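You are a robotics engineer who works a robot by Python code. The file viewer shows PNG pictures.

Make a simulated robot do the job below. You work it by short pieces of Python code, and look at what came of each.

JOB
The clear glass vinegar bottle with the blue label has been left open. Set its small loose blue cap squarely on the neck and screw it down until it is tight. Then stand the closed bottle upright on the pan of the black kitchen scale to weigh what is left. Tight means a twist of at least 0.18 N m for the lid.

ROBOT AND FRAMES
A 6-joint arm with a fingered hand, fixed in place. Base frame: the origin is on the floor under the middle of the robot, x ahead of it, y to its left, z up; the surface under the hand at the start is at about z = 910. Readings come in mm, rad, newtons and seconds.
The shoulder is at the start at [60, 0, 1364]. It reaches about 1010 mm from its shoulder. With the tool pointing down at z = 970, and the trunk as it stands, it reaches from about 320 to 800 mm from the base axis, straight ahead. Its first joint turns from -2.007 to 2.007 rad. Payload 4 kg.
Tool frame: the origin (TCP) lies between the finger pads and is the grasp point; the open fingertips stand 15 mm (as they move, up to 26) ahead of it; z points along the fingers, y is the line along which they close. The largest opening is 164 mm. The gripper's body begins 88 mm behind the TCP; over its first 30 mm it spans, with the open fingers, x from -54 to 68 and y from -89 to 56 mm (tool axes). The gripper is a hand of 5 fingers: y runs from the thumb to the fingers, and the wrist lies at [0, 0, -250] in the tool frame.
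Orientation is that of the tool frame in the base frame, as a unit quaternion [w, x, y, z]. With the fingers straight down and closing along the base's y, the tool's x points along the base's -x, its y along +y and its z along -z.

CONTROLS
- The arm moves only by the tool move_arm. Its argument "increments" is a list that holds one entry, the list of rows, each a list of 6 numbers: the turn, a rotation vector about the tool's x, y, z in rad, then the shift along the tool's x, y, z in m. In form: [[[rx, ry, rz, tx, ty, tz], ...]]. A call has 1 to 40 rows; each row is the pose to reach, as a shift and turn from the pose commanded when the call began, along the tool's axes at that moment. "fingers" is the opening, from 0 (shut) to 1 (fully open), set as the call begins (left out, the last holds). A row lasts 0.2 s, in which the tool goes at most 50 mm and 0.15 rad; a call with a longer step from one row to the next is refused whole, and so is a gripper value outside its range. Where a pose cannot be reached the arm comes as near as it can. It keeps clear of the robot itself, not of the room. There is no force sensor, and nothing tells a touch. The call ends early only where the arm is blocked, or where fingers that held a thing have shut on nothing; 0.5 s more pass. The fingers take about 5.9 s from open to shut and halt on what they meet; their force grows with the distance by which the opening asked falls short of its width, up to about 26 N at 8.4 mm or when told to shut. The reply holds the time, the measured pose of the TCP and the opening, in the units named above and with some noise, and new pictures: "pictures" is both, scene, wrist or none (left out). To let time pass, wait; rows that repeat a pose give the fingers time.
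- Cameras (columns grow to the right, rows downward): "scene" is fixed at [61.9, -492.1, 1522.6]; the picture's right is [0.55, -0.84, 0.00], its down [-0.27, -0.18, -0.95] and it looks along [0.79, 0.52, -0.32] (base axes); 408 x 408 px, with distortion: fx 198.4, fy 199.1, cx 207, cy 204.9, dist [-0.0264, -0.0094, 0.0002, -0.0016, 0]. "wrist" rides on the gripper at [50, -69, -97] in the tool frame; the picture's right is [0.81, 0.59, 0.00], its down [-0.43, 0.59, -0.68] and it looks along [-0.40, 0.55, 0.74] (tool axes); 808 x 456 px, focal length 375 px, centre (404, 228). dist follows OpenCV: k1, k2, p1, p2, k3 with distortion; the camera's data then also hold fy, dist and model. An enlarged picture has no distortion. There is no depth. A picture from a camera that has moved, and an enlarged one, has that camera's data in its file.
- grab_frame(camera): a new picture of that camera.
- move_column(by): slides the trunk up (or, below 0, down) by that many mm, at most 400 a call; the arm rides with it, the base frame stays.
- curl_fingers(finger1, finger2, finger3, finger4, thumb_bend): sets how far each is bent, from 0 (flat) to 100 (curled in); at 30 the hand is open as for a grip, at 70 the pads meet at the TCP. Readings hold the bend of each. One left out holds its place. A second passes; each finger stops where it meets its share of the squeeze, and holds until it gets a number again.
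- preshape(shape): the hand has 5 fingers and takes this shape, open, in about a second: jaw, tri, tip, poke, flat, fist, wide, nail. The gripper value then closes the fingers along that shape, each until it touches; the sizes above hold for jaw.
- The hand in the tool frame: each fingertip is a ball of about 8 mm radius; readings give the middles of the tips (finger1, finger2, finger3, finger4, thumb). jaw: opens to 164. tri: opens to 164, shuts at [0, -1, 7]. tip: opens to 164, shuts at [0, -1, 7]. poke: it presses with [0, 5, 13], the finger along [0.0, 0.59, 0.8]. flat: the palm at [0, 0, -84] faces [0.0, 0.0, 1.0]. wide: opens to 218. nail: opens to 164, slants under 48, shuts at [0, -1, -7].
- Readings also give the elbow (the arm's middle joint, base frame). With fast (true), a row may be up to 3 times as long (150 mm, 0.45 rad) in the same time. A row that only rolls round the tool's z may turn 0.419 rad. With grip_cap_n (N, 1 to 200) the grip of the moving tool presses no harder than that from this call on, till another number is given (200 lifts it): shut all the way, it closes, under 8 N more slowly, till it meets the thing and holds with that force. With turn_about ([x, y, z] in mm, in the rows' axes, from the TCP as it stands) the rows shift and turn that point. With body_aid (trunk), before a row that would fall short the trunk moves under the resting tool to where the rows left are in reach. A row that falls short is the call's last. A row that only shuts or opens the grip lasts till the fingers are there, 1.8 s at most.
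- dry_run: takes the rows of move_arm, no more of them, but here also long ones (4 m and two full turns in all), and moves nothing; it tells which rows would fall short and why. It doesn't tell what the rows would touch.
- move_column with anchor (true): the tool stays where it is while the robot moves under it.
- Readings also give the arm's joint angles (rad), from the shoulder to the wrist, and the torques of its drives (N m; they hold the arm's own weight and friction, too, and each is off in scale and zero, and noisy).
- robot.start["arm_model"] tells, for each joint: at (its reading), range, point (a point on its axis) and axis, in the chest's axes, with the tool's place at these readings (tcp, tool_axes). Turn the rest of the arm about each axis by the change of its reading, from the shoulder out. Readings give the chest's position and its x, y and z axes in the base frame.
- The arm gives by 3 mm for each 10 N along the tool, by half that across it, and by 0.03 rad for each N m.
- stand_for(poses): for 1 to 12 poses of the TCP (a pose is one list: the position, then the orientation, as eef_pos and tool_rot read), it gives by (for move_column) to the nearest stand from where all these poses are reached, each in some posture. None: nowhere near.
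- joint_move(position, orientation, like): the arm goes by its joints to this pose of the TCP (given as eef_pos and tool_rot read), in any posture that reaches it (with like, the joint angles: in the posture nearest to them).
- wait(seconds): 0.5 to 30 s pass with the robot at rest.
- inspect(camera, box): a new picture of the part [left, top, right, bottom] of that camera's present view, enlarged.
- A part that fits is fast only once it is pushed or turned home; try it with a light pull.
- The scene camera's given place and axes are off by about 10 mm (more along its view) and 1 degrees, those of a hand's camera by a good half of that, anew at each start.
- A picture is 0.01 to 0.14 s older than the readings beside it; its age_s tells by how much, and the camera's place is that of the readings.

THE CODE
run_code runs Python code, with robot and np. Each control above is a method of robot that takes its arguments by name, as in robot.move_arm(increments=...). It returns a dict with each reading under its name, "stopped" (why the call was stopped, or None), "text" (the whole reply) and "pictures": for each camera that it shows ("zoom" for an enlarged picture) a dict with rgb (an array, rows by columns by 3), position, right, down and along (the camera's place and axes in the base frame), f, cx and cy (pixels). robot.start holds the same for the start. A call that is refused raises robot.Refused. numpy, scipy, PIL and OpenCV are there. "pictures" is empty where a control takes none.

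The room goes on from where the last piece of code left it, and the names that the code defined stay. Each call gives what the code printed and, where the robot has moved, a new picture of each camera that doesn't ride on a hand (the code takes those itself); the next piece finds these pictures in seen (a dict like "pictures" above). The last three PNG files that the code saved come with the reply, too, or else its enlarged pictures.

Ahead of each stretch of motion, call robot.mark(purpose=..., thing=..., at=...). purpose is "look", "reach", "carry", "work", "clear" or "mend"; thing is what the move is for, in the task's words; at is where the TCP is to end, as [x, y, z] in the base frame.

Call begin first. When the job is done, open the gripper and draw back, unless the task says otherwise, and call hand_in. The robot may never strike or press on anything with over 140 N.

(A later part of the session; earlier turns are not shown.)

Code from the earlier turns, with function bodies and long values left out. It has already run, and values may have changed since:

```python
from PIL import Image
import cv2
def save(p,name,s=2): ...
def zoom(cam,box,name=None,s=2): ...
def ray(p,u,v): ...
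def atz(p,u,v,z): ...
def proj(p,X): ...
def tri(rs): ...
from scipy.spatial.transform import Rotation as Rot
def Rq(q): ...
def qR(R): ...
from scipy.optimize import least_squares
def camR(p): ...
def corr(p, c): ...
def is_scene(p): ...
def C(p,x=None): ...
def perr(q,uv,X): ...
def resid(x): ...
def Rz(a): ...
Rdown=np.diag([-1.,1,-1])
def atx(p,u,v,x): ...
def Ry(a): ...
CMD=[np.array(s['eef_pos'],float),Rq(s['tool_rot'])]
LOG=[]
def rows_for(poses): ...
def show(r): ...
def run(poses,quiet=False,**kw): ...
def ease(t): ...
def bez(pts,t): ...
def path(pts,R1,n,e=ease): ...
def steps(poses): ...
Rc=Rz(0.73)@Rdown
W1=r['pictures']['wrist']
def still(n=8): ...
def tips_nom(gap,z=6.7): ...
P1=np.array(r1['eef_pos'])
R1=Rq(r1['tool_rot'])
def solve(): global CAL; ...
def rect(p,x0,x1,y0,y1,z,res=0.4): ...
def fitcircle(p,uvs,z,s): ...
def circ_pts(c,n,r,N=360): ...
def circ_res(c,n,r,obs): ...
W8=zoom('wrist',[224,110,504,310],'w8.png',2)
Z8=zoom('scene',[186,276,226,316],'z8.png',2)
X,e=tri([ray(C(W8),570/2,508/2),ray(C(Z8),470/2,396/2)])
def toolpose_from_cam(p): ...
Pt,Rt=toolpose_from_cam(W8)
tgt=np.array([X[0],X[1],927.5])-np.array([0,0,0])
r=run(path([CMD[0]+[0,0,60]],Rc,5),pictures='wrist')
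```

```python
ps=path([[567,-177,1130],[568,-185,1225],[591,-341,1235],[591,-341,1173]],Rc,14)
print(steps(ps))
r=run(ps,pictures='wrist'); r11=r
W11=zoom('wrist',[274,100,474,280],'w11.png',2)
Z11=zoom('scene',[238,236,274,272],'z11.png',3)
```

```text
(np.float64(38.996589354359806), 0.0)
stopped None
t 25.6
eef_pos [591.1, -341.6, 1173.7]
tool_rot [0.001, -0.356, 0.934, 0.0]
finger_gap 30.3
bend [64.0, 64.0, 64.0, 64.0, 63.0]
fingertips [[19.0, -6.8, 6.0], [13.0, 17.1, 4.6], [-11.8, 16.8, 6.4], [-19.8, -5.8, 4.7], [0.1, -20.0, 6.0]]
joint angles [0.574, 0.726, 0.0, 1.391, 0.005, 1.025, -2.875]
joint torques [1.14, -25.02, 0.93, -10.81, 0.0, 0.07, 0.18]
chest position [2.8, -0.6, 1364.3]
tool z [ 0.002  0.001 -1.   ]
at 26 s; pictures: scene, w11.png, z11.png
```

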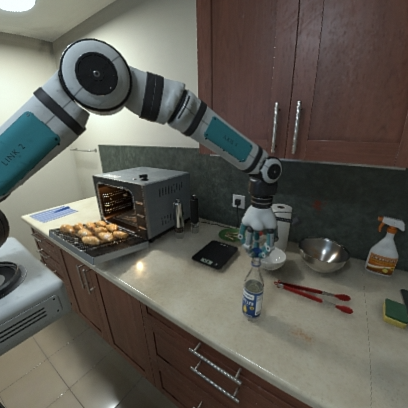

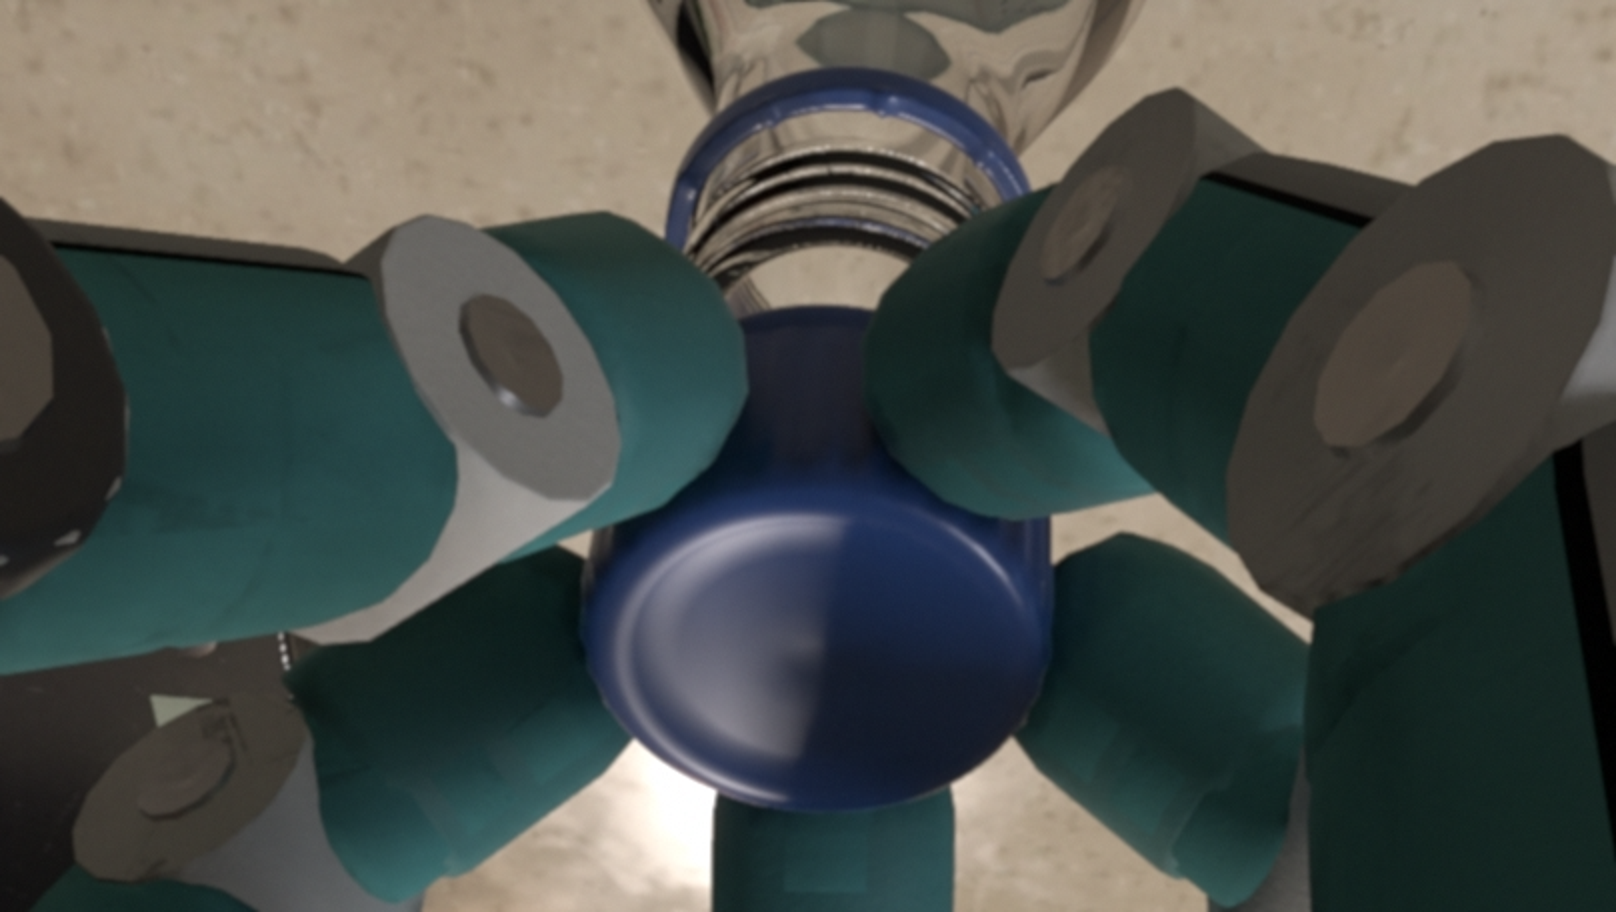

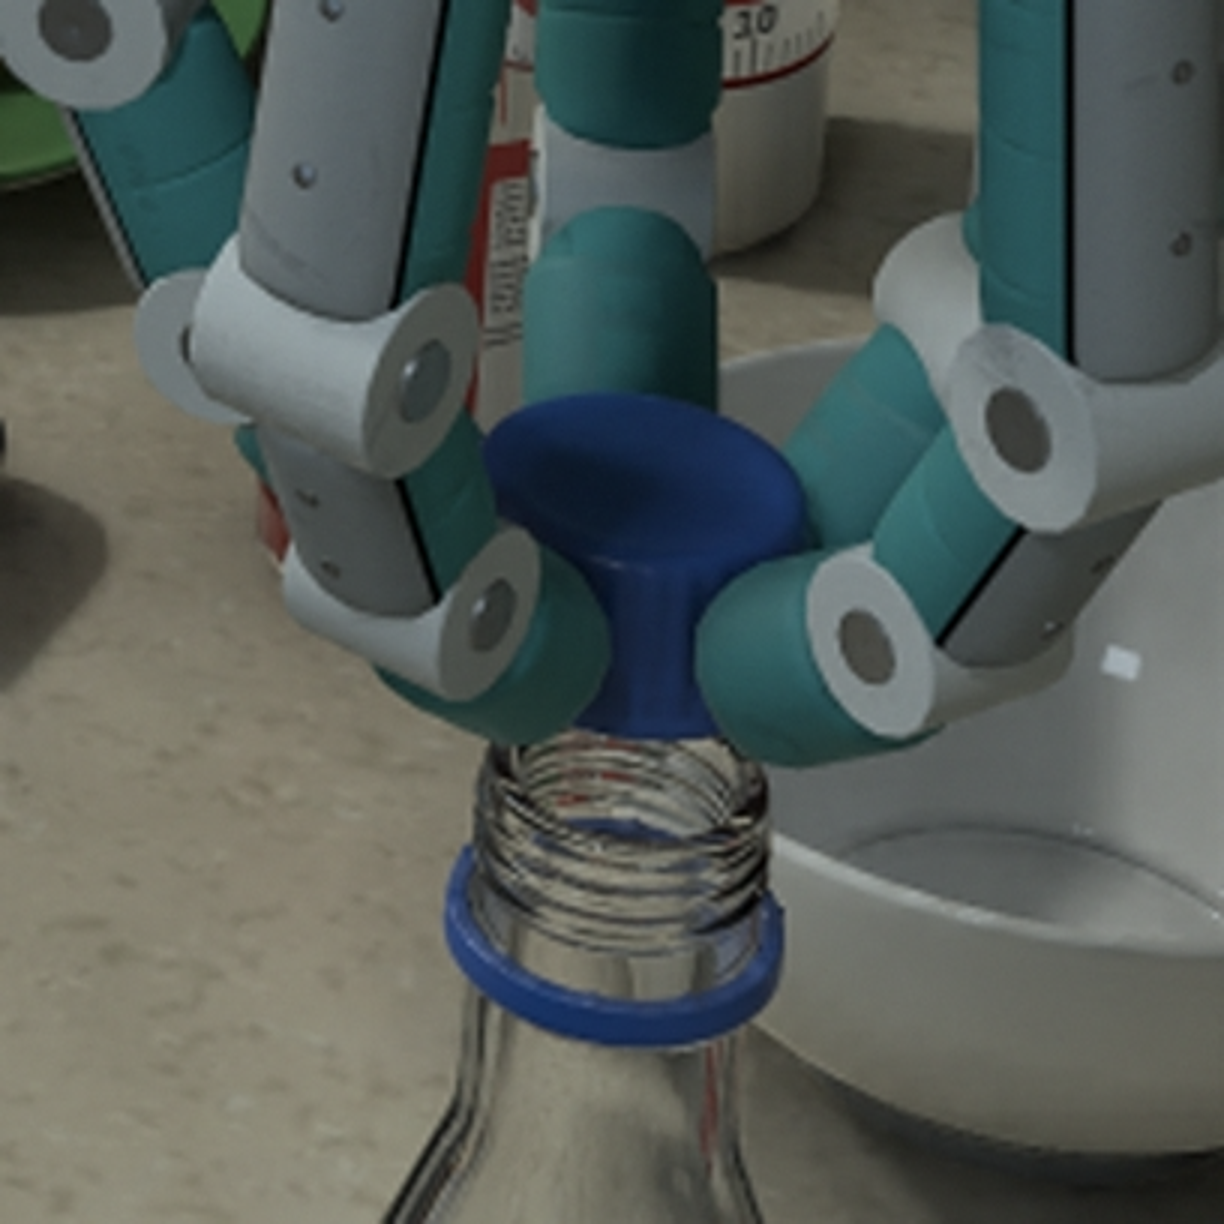

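```python
top_obs=[(W11,2,[(590,665),(635,738),(715,790),(825,810),(950,785),(1015,735),(1048,660)]),(Z11,3,[(487,440),(540,402),(620,392),(720,415),(785,460),(808,510)])]
bot_obs=[(W11,2,[(745,318),(820,305),(875,310)]),(Z11,3,[(580,727),(650,738),(715,735)])]
ring_obs=[(W11,2,[(682,172),(720,113),(780,79),(845,67),(920,80),(985,122),(1022,170)]),(Z11,3,[(455,958),(493,1000),(563,1034),(643,1046),(703,1040),(753,1015),(777,981)])]
def capres(x,free=True):
    n=np.array([x[3],x[4],1.]); n/=np.linalg.norm(n)
    return circ_res(x[:3]+n*x[6],n,x[5],top_obs)+circ_res(x[:3],n,15.8,bot_obs)+[(x[5]-15.2),(x[6]-18)/2]+([] if free else [x[3]*1e3,x[4]*1e3])
for fr in (True,False):
    f=least_squares(capres,[591,-341,1156,0,0,15,18],args=(fr,)); print(f.x,np.round(f.fun,1))
f=least_squares(lambda x:circ_res(x[:3],np.array([0,0,1.]),x[3],ring_obs)+[(x[3]-15.8)*3],[591,-341,1130,15]); print(f.x,np.round(f.fun,1))
print(toolpose_from_cam(W11)[0],CMD[0])
```

```text
[ 591.581 -339.867 1157.343   -0.025    0.      14.597   16.494] [ 0.  -0.3 -0.3 -0.4 -0.1 -0.   0.1  0.1  0.4  0.4 -0.1 -0.4 -0.  -0.1  0.1  0.2 -0.1 -0.2 -0.1 -0.6 -0.8]
[ 591.331 -339.891 1157.216   -0.       0.      14.552   16.793] [-0.1 -0.3 -0.3 -0.5 -0.3 -0.1  0.3  0.1  0.4  0.5  0.  -0.5 -0.  -0.2  0.   0.1  0.  -0.1 -0.1 -0.6 -0.6 -0.   0. ]
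[ 591.309 -340.501 1124.338   15.692] [-0.4  0.   0.   0.1  0.1 -0.2 -0.3 -0.4 -0.   0.2  0.1  0.1 -0.2 -0.2 -0.3]
[ 591.464 -341.362 1173.743] [ 591. -341. 1173.]
at 26 s; pictures: none, as the robot has not moved
```

```python
robot.mark(purpose='carry',thing='small loose blue cap',at=[591,-341.5,1148])
AX=np.array([590.9,-341.5])
r=run(path([[AX[0],AX[1],1165],[AX[0],AX[1],1148]],Rc,6),pictures='wrist'); r12=r
W12=zoom('wrist',[274,100,474,280],'w12.png',2)
Z12=zoom('scene',[238,244,274,280],'z12.png',3)
```

```text
stopped None
t 27.2
eef_pos [591.2, -342.9, 1148.7]
tool_rot [0.001, -0.356, 0.934, 0.0]
finger_gap 30.3
bend [64.0, 64.0, 64.0, 64.0, 63.0]
fingertips [[20.3, -6.2, 6.7], [11.6, 17.1, 4.9], [-11.8, 16.8, 6.4], [-19.8, -5.8, 4.7], [0.1, -20.0, 6.0]]
joint angles [0.574, 0.763, 0.0, 1.396, 0.005, 0.983, -2.876]
joint torques [1.11, -25.76, 1.1, -11.03, 0.04, 0.21, 0.21]
chest position [3.0, -0.8, 1364.3]
tool z [ 0.002  0.001 -1.   ]
at 27 s; pictures: scene, w12.png, z12.png
```

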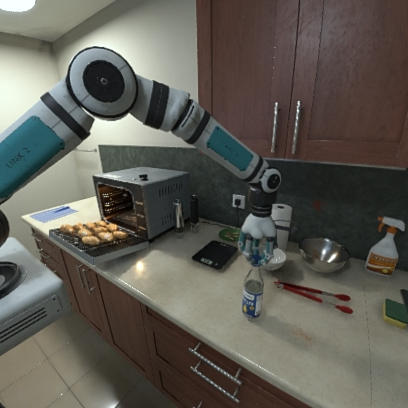

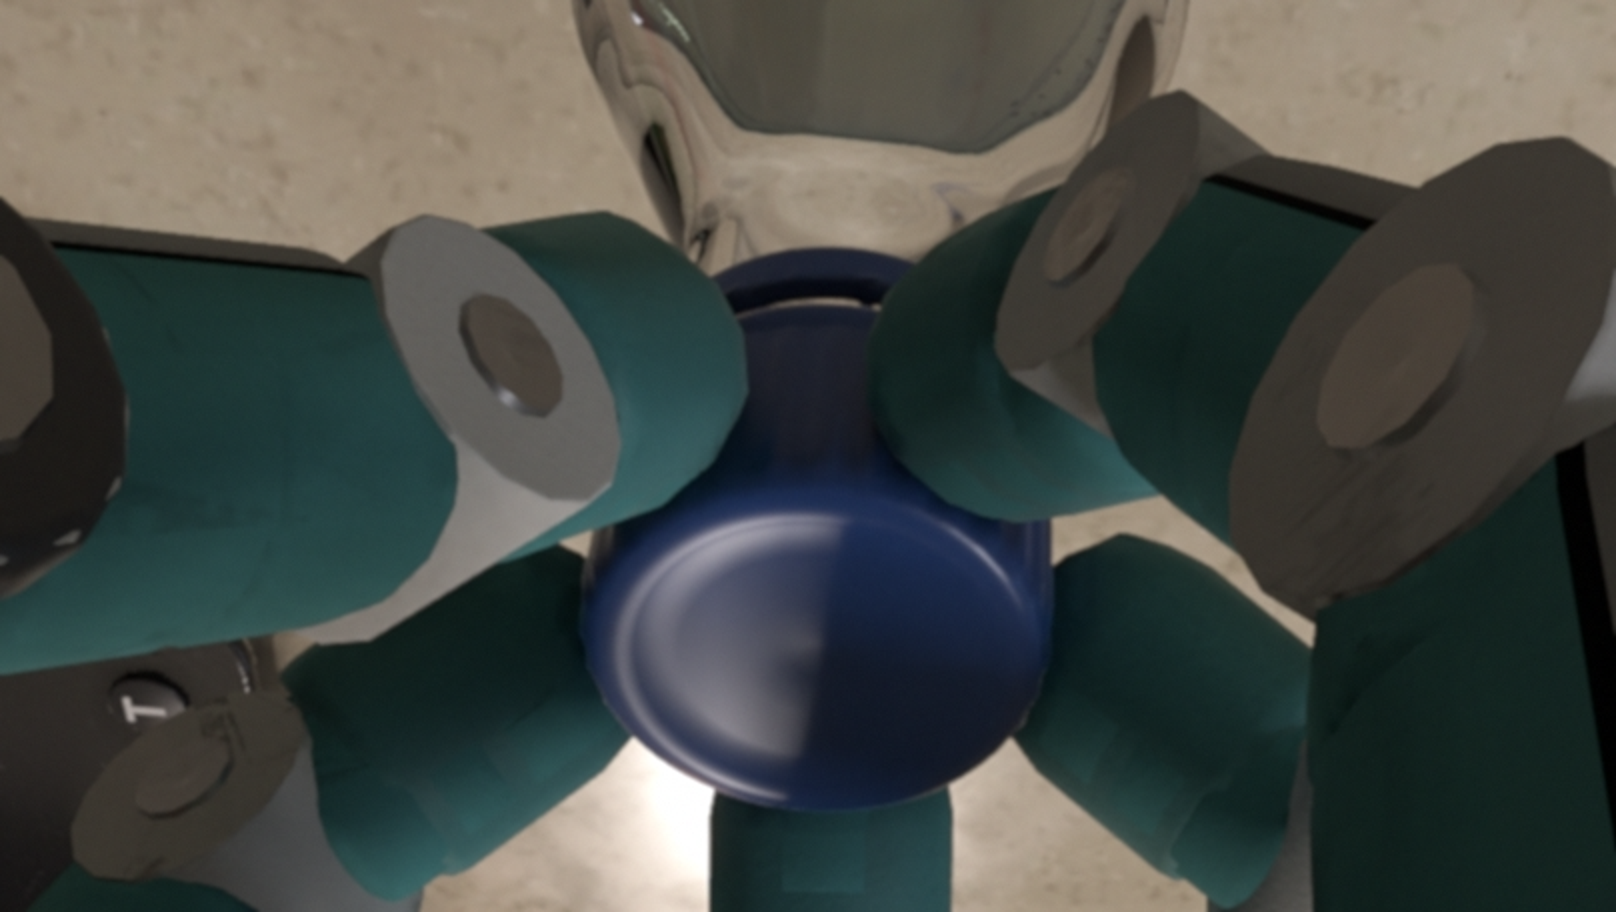

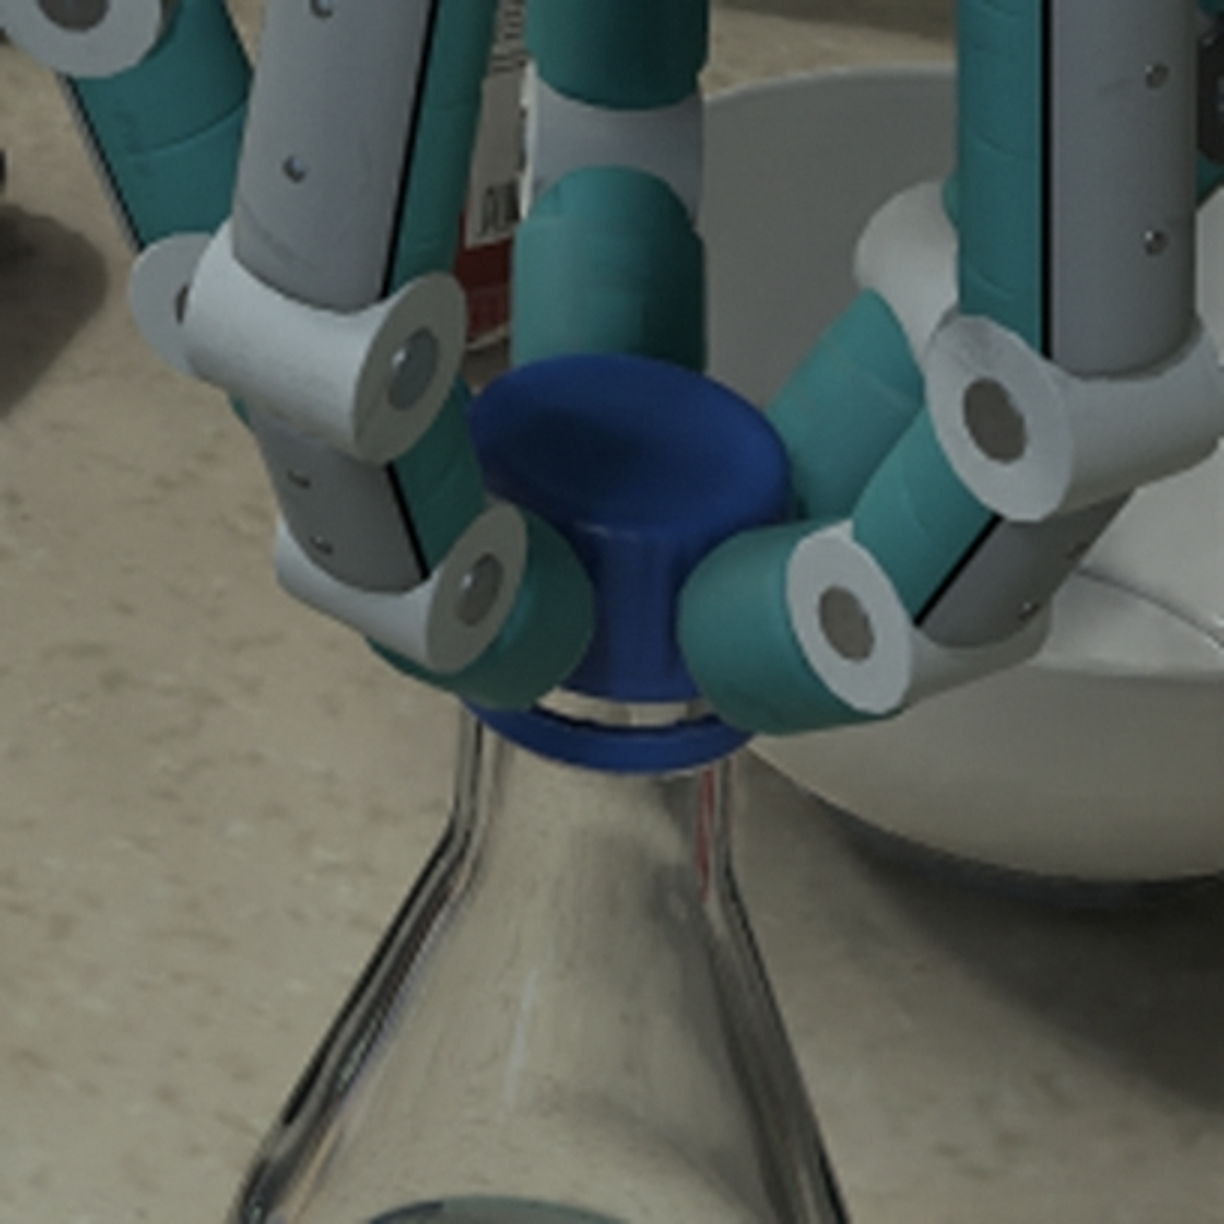

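```python
robot.mark(purpose='work',thing='small loose blue cap',at=[591,-341.5,1146])
r=run(path([[AX[0],AX[1],1145.8]],Rc,2),pictures='wrist'); r13=r
W13=zoom('wrist',[274,100,474,280],'w13.png',2)
Z13=zoom('scene',[238,244,274,280],'z13.png',3)
```

```text
stopped None
t 27.6
eef_pos [590.7, -342.1, 1149.1]
tool_rot [0.002, -0.356, 0.934, 0.0]
finger_gap 30.3
bend [64.0, 64.0, 64.0, 64.0, 63.0]
fingertips [[20.3, -6.2, 6.7], [11.6, 17.1, 4.9], [-11.8, 17.1, 5.4], [-19.8, -5.8, 4.7], [0.1, -20.0, 6.0]]
joint angles [0.574, 0.759, 0.0, 1.401, 0.005, 0.977, -2.876]
joint torques [0.97, -23.41, 0.76, -9.05, 0.03, 0.31, 0.17]
chest position [2.8, -0.7, 1364.3]
tool z [ 0.004  0.001 -1.   ]
at 28 s; pictures: scene, w13.png, z13.png
```

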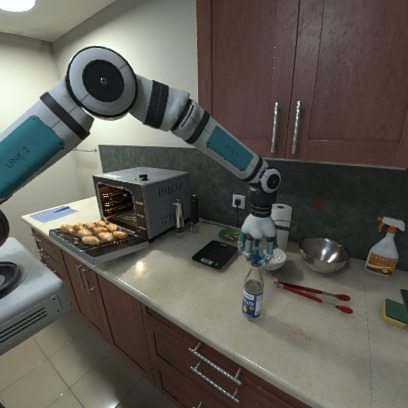

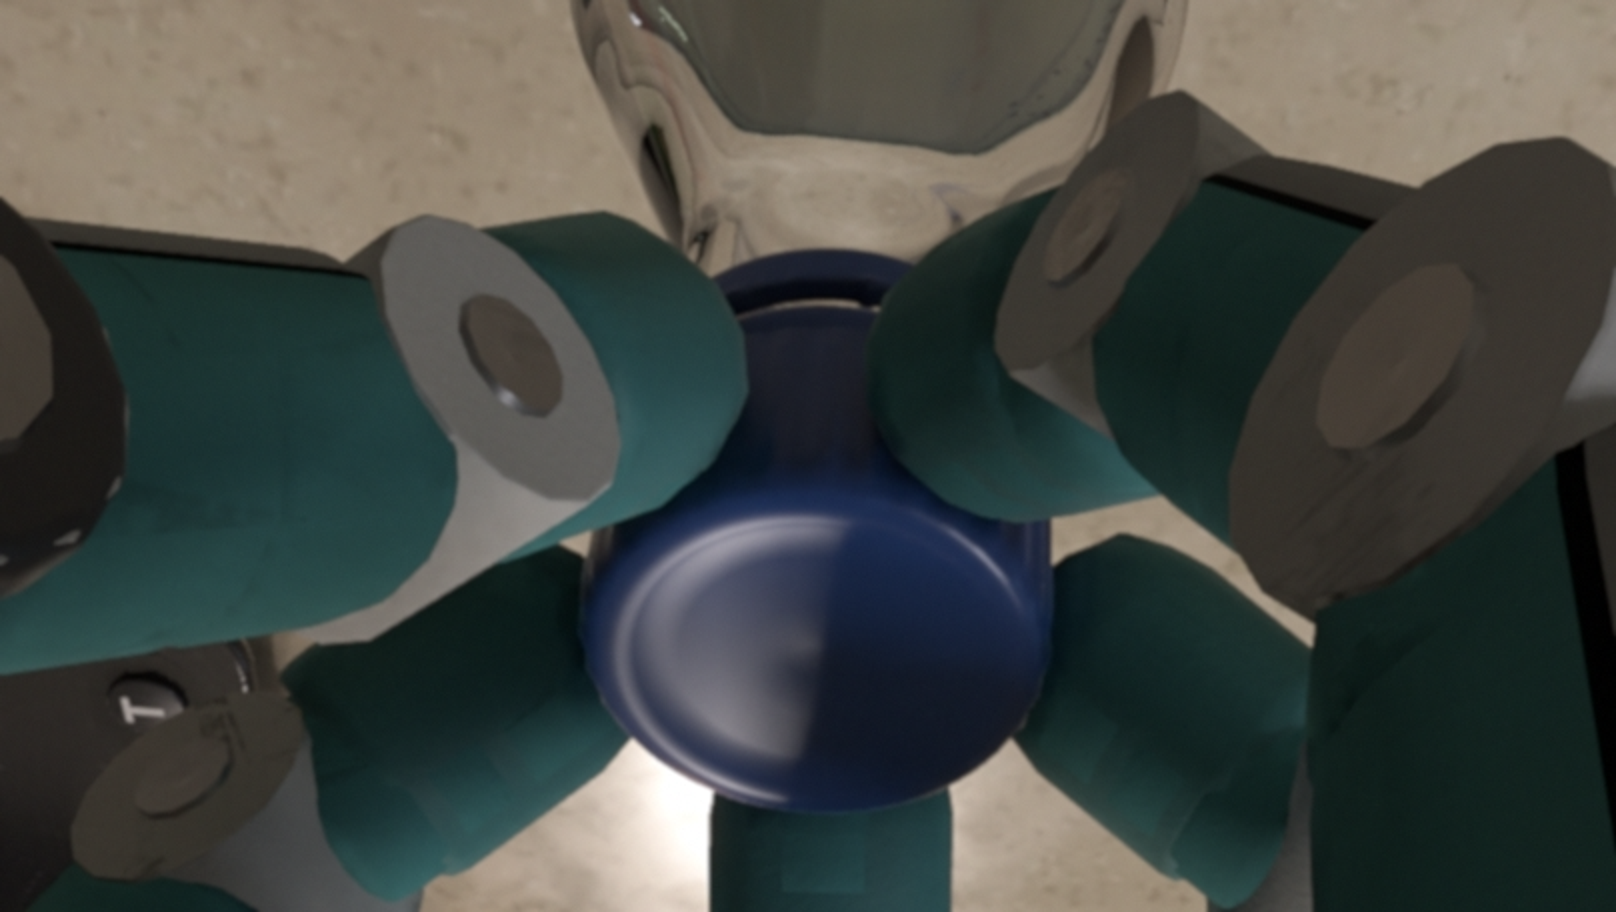

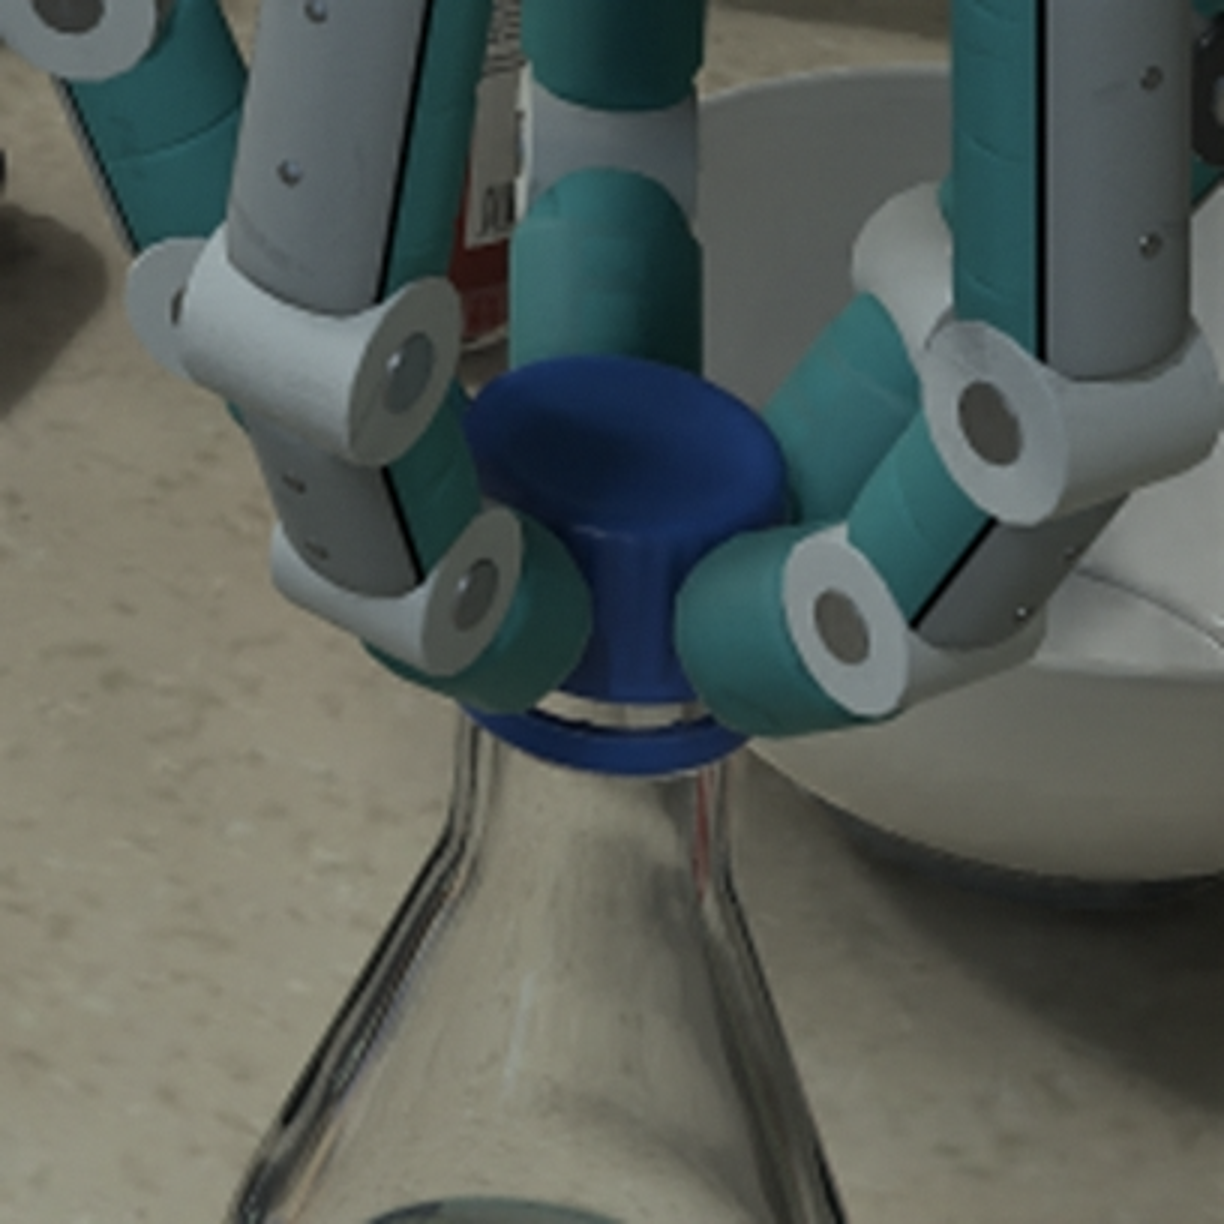

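```python
YAW=[0.73]
def screw(ang,dz,n,**kw):
    z0=CMD[0][2]; y0=YAW[0]
    ps=[(np.array([AX[0],AX[1],z0+dz*i/n]),Rz(y0-ang*i/n)@Rdown) for i in range(1,n+1)]
    # rotation vectors kept unwrapped
    P0,R0=CMD
    rows=[[0.,0.,float(ang*(i+1)/n)]+[float(v) for v in R0.T@(p[0]-P0)/1000] for i,p in enumerate(ps)]
    r=robot.move_arm(increments=[rows],**kw); LOG.append(r)
    if r['stopped']: print('STOPPED',r['text'])
    CMD[0],CMD[1]=ps[-1]; YAW[0]=y0-ang
    show(r); Rm=Rq(r['tool_rot']); print('cmd',CMD[0],'rot err',Rot.from_matrix(CMD[1].T@Rm).as_rotvec())
    return r
L0=zoom('scene',[233,283,275,325])
def looks(tag):
    a=zoom('scene',[238,244,274,280]); b=zoom('scene',[233,283,275,325]); w=zoom('wrist',[274,100,474,280],'w%s.png'%tag,1.5)
    im=np.hstack([a['rgb'],b['rgb'],L0['rgb']]); Image.fromarray(cv2.resize(im,None,fx=1.6,fy=1.6,interpolation=cv2.INTER_CUBIC)).save('z%s.png'%tag)
    return a,b,w
robot.mark(purpose='work',thing='small loose blue cap',at=[591,-341.5,1144])
r14=screw(np.radians(216),-2.0,13)
K14=looks('14')
```

```text
stopped None
t 30.6
eef_pos [590.7, -340.9, 1145.0]
tool_rot [-0.001, 0.999, 0.048, 0.001]
finger_gap 30.4
bend [64.0, 64.0, 64.0, 64.0, 63.0]
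fingertips [[20.5, -5.8, 5.5], [11.6, 17.1, 4.9], [-12.5, 16.4, 5.6], [-19.8, -5.8, 4.7], [0.1, -20.0, 6.0]]
joint angles [0.572, 0.766, 0.0, 1.398, 0.0, 0.976, 0.899]
joint torques [0.31, -22.8, 1.06, -10.33, 0.06, 0.05, 0.19]
chest position [2.4, -0.5, 1364.3]
tool z [ 0.002  0.002 -1.   ]
cmd [ 590.9 -341.5 1143.8] rot err [0.002 0.002 0.006]
at 31 s; pictures: scene, w14.png, z14.png
```

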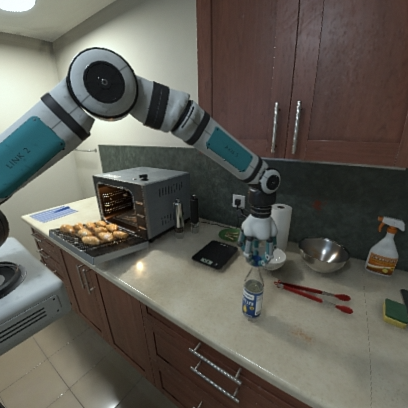

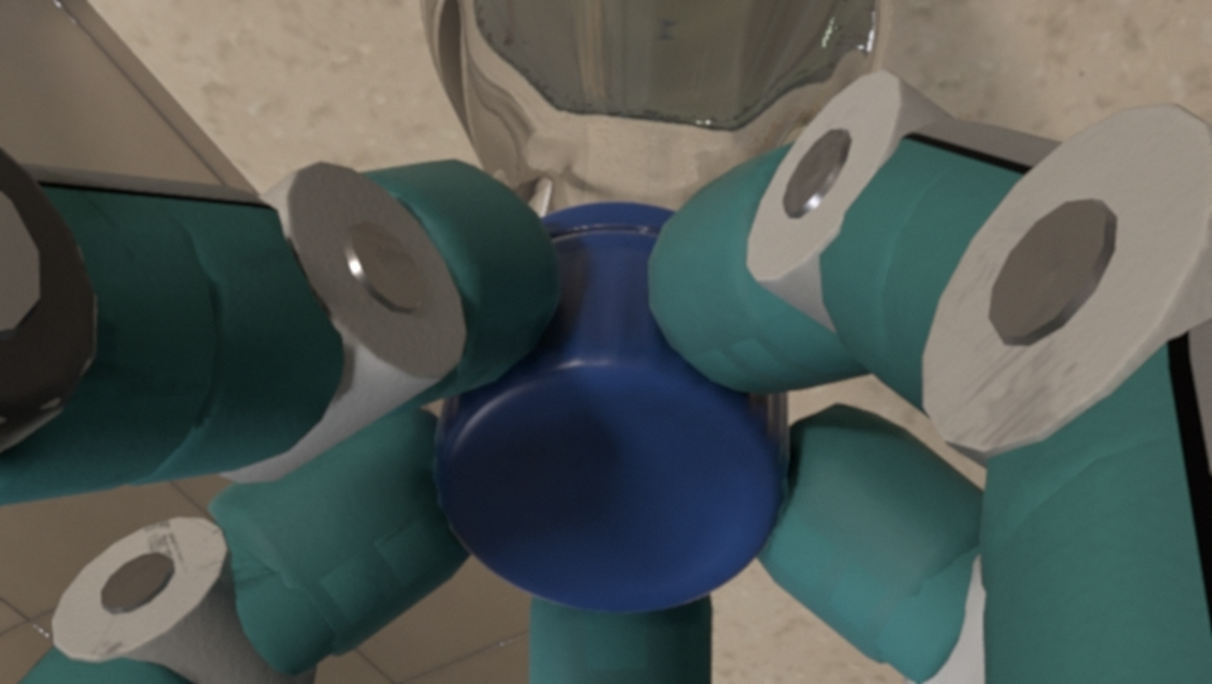

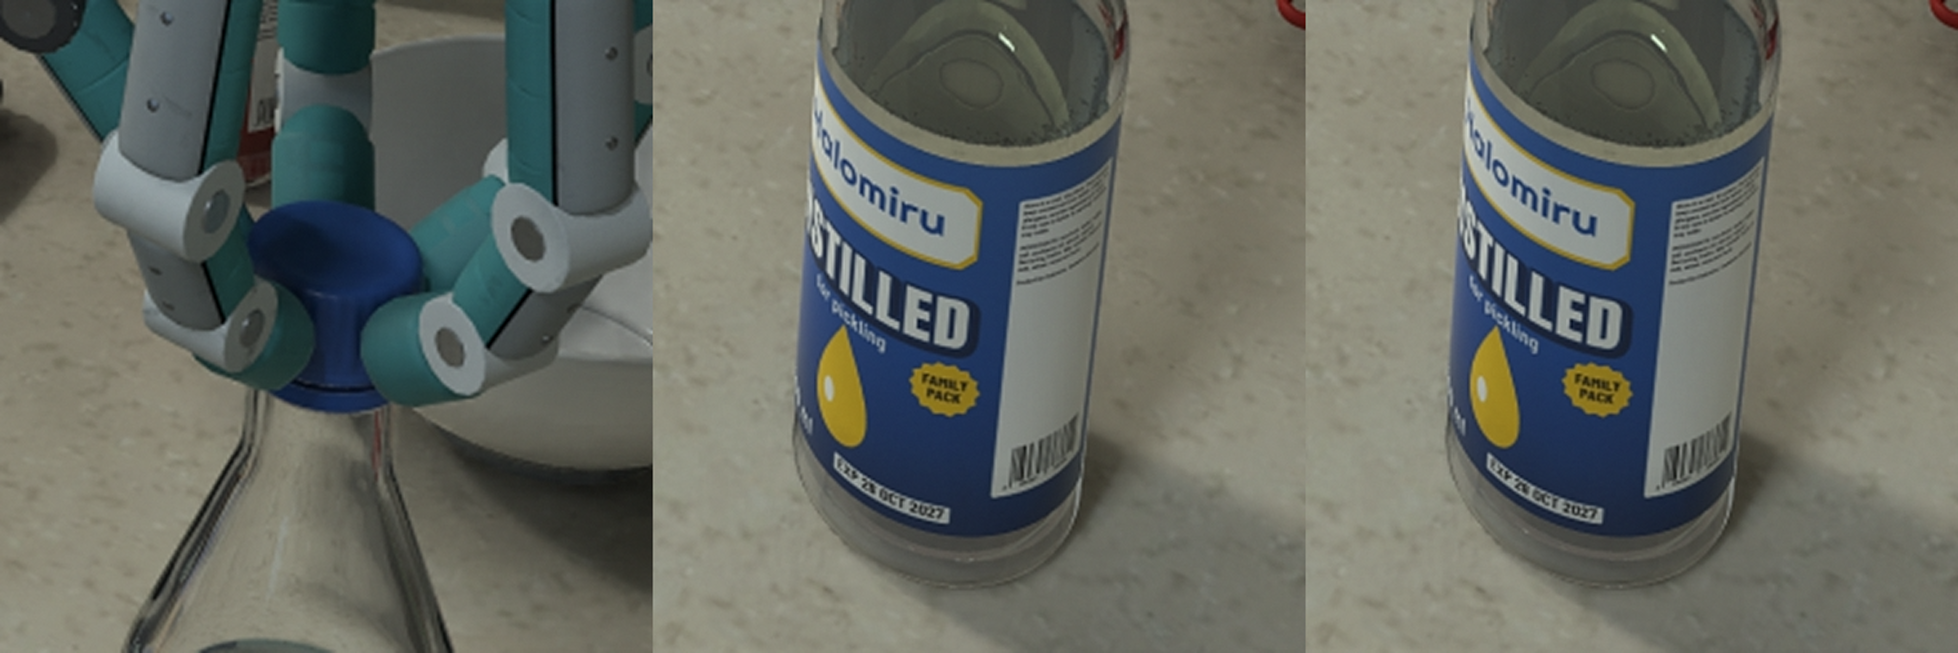

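```python
def screw2(angs,dzs,**kw):
    z0=CMD[0][2]; y0=YAW[0]; P0,R0=CMD
    angs=np.radians(angs)
    ps=[(np.array([AX[0],AX[1],z0+dz]),Rz(y0-a)@Rdown) for a,dz in zip(angs,dzs)]
    rows=[[0.,0.,float(a)]+[float(v) for v in R0.T@(p[0]-P0)/1000] for a,p in zip(angs,ps)]
    r=robot.move_arm(increments=[rows],**kw); LOG.append(r)
    if r['stopped']: print('STOPPED',r['text'])
    CMD[0],CMD[1]=ps[-1]; YAW[0]=y0-angs[-1]
    show(r); Rm=Rq(r['tool_rot']); print('cmd',CMD[0],'rot err',Rot.from_matrix(CMD[1].T@Rm).as_rotvec())
    return r
robot.mark(purpose='work',thing='small loose blue cap',at=[591,-341.5,1143])
r15=screw2([10,22,34,46,56,65,72],[-1.2,-2.4,-3.4,-3.8,-4,-4.1,-4.2],fingers=0.138)
K15=looks('15')
```

```text
stopped None
t 32.4
eef_pos [592.1, -343.2, 1143.9]
tool_rot [0.0, 0.837, -0.547, -0.002]
finger_gap 30.9
bend [65.0, 64.0, 65.0, 65.0, 63.0]
fingertips [[19.0, -6.9, 5.0], [13.2, 15.7, 4.8], [-11.5, 16.9, 4.7], [-18.4, -5.6, 4.7], [0.5, -18.5, 4.6]]
joint angles [0.572, 0.771, 0.0, 1.393, 0.0, 0.977, 2.155]
joint torques [0.96, -20.87, 0.93, -7.64, 0.16, 0.2, 0.3]
chest position [2.3, -0.5, 1364.3]
tool z [-0.003  0.002 -1.   ]
cmd [ 590.9 -341.5 1139.6] rot err [-0.002 -0.003  0.003]
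at 32 s; pictures: scene, w15.png, z15.png
```

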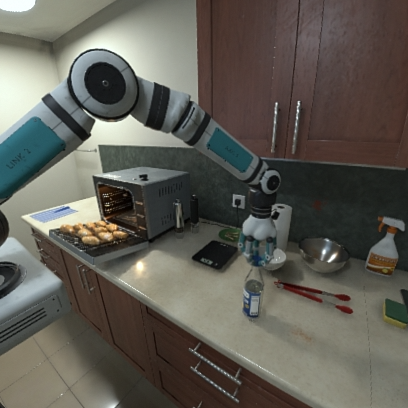

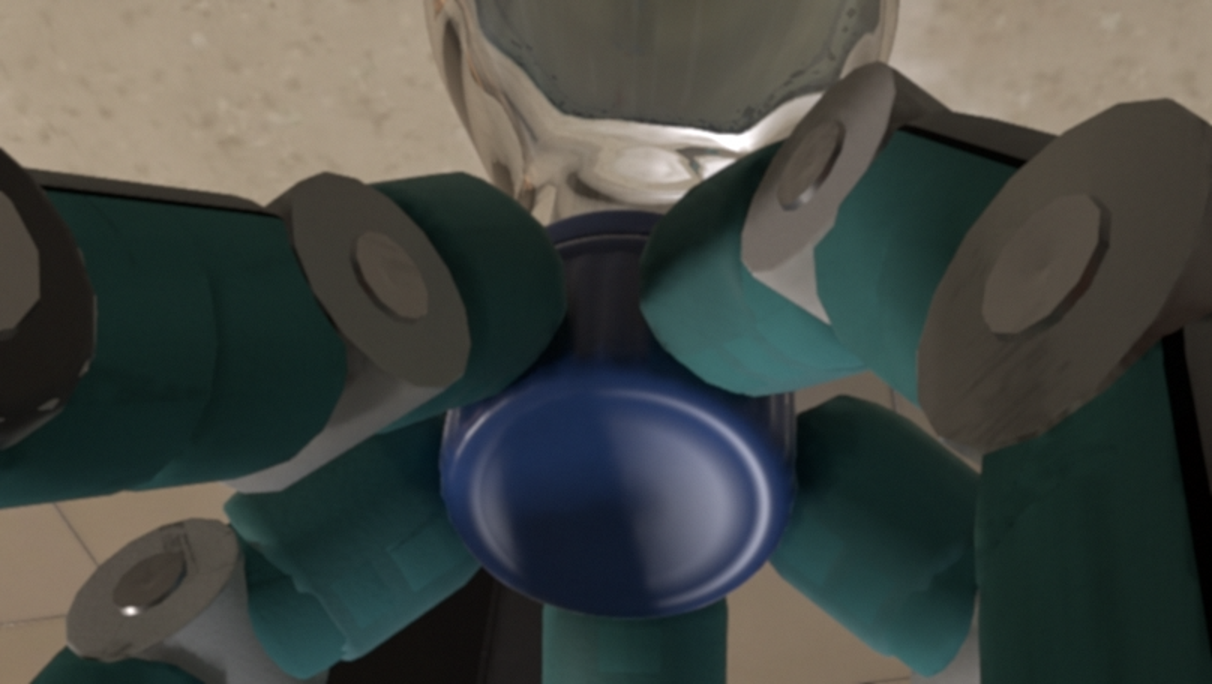

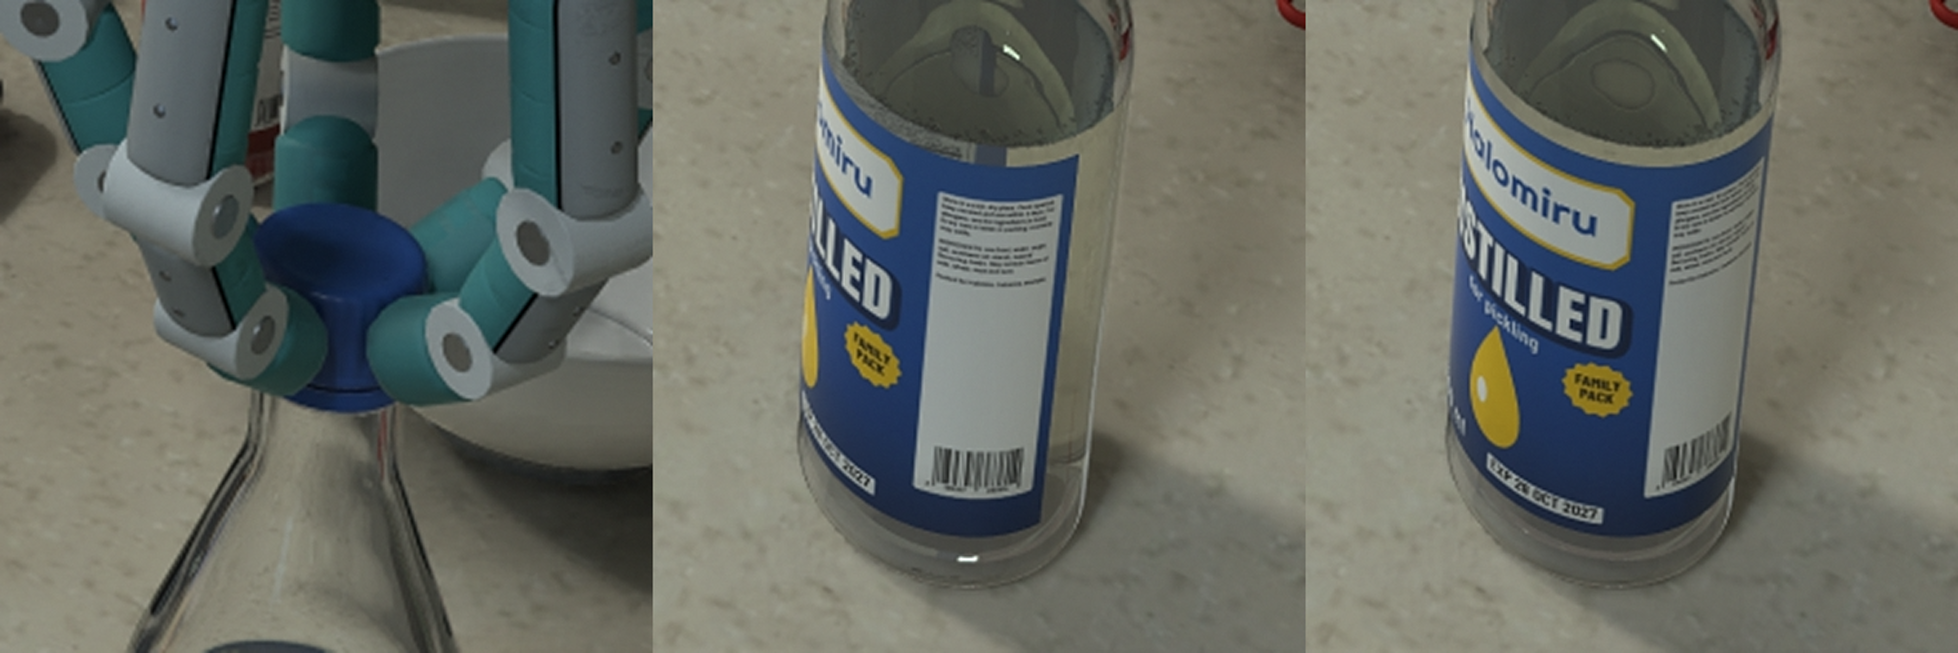

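```python
L0=K15[1]
robot.mark(purpose='work',thing='small loose blue cap',at=[591,-341.5,1142])
r16=screw2([0.5,1.5,3,7,11,15],[-2,-4,-5.5,-5.6,-5.6,-5.6])
K16=looks('16')
print([x['joint torques'][6] for x in LOG])
```

```text
stopped None
t 34.1
eef_pos [592.8, -342.4, 1143.4]
tool_rot [0.0, 0.76, -0.65, 0.003]
finger_gap 31.4
bend [65.0, 65.0, 65.0, 66.0, 63.0]
fingertips [[17.7, -8.7, 5.1], [14.6, 15.0, 5.1], [-8.5, 18.2, 4.4], [-19.1, -3.4, 4.0], [0.5, -18.5, 4.6]]
joint angles [0.572, 0.771, 0.0, 1.396, 0.0, 0.965, 2.416]
joint torques [1.54, -14.42, 0.9, -4.29, -0.01, 0.22, 0.27]
chest position [1.0, 1.1, 1363.7]
tool z [ 0.005 -0.004 -1.   ]
cmd [ 590.9 -341.5 1134. ] rot err [ 0.004  0.005 -0.002]
[0.18, 0.2, 0.16, 0.15, 0.14, 0.16, 0.1, 0.19, 0.19, 0.18, 0.21, 0.17, 0.19, 0.3, 0.27]
at 34 s; pictures: scene, w16.png, z16.png
```

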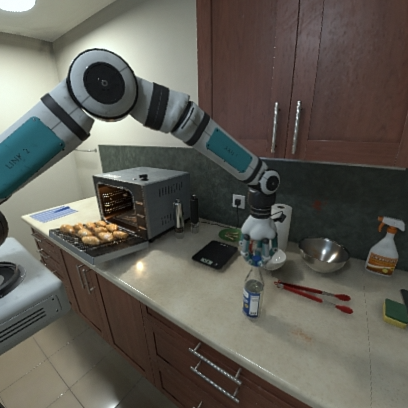

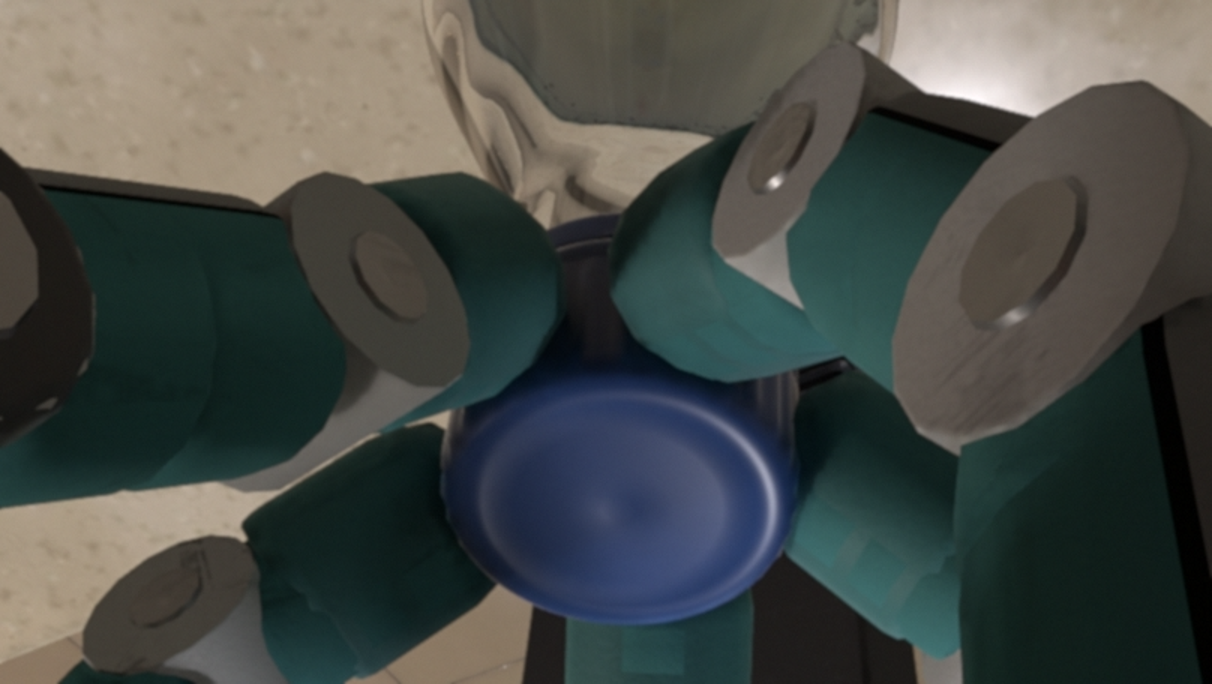

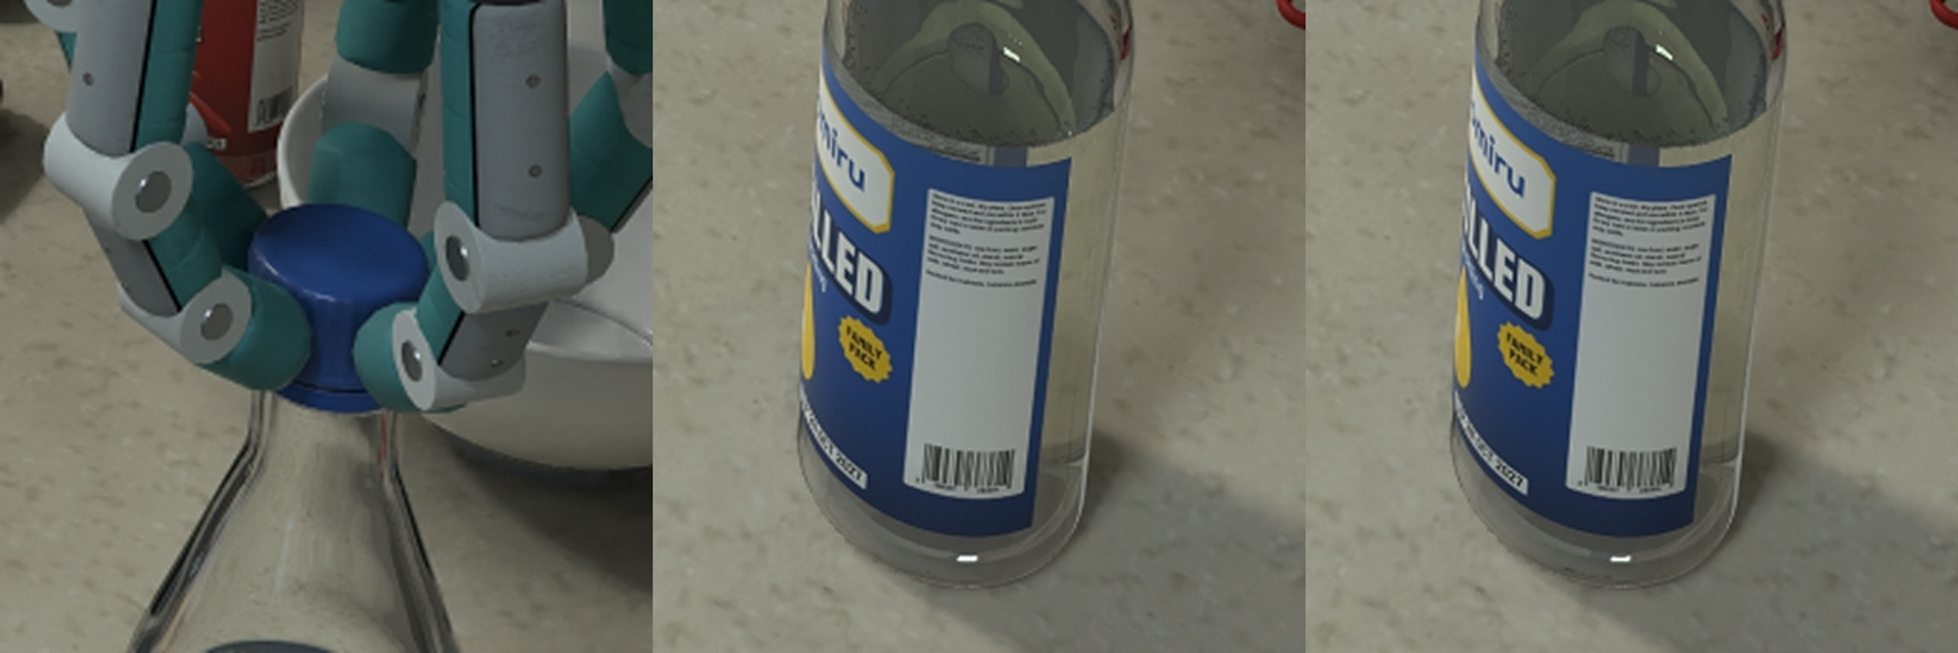

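```python
L0=K16[1]
RB0=zoom('wrist',[314,150,434,270])
robot.mark(purpose='work',thing='small loose blue cap',at=[591,-341.5,1142])
r17=screw2([1,3,7,11],[0,0,0,0],fingers=0.112)
K17=looks('17')
RB1=zoom('wrist',[314,150,434,270])
def enh(a):
    g=a.astype(np.float32); g=(g/255)**0.6*255; return g.astype(np.uint8)
Image.fromarray(cv2.resize(np.hstack([enh(RB0['rgb'][:,170:640]),enh(RB1['rgb'][:,170:640])]),None,fx=2,fy=2,interpolation=cv2.INTER_CUBIC)).save('rb.png')
```

```text
stopped None
t 35.3
eef_pos [592.7, -342.7, 1143.4]
tool_rot [0.0, -0.693, 0.72, -0.002]
finger_gap 31.5
bend [65.0, 65.0, 65.0, 66.0, 63.0]
fingertips [[18.5, -8.8, 5.1], [14.1, 15.0, 5.8], [-9.1, 17.9, 4.5], [-19.4, -4.7, 3.2], [-0.4, -19.4, 4.9]]
joint angles [0.572, 0.773, 0.0, 1.395, 0.002, 0.969, 2.606]
joint torques [0.64, -14.78, 0.91, -4.37, 0.31, 0.18, 0.4]
chest position [0.8, 0.8, 1363.8]
tool z [ 0.003 -0.003 -1.   ]
cmd [ 590.9 -341.5 1134. ] rot err [0.003 0.003 0.   ]
at 35 s; pictures: scene, w17.png, z17.png, rb.png
```

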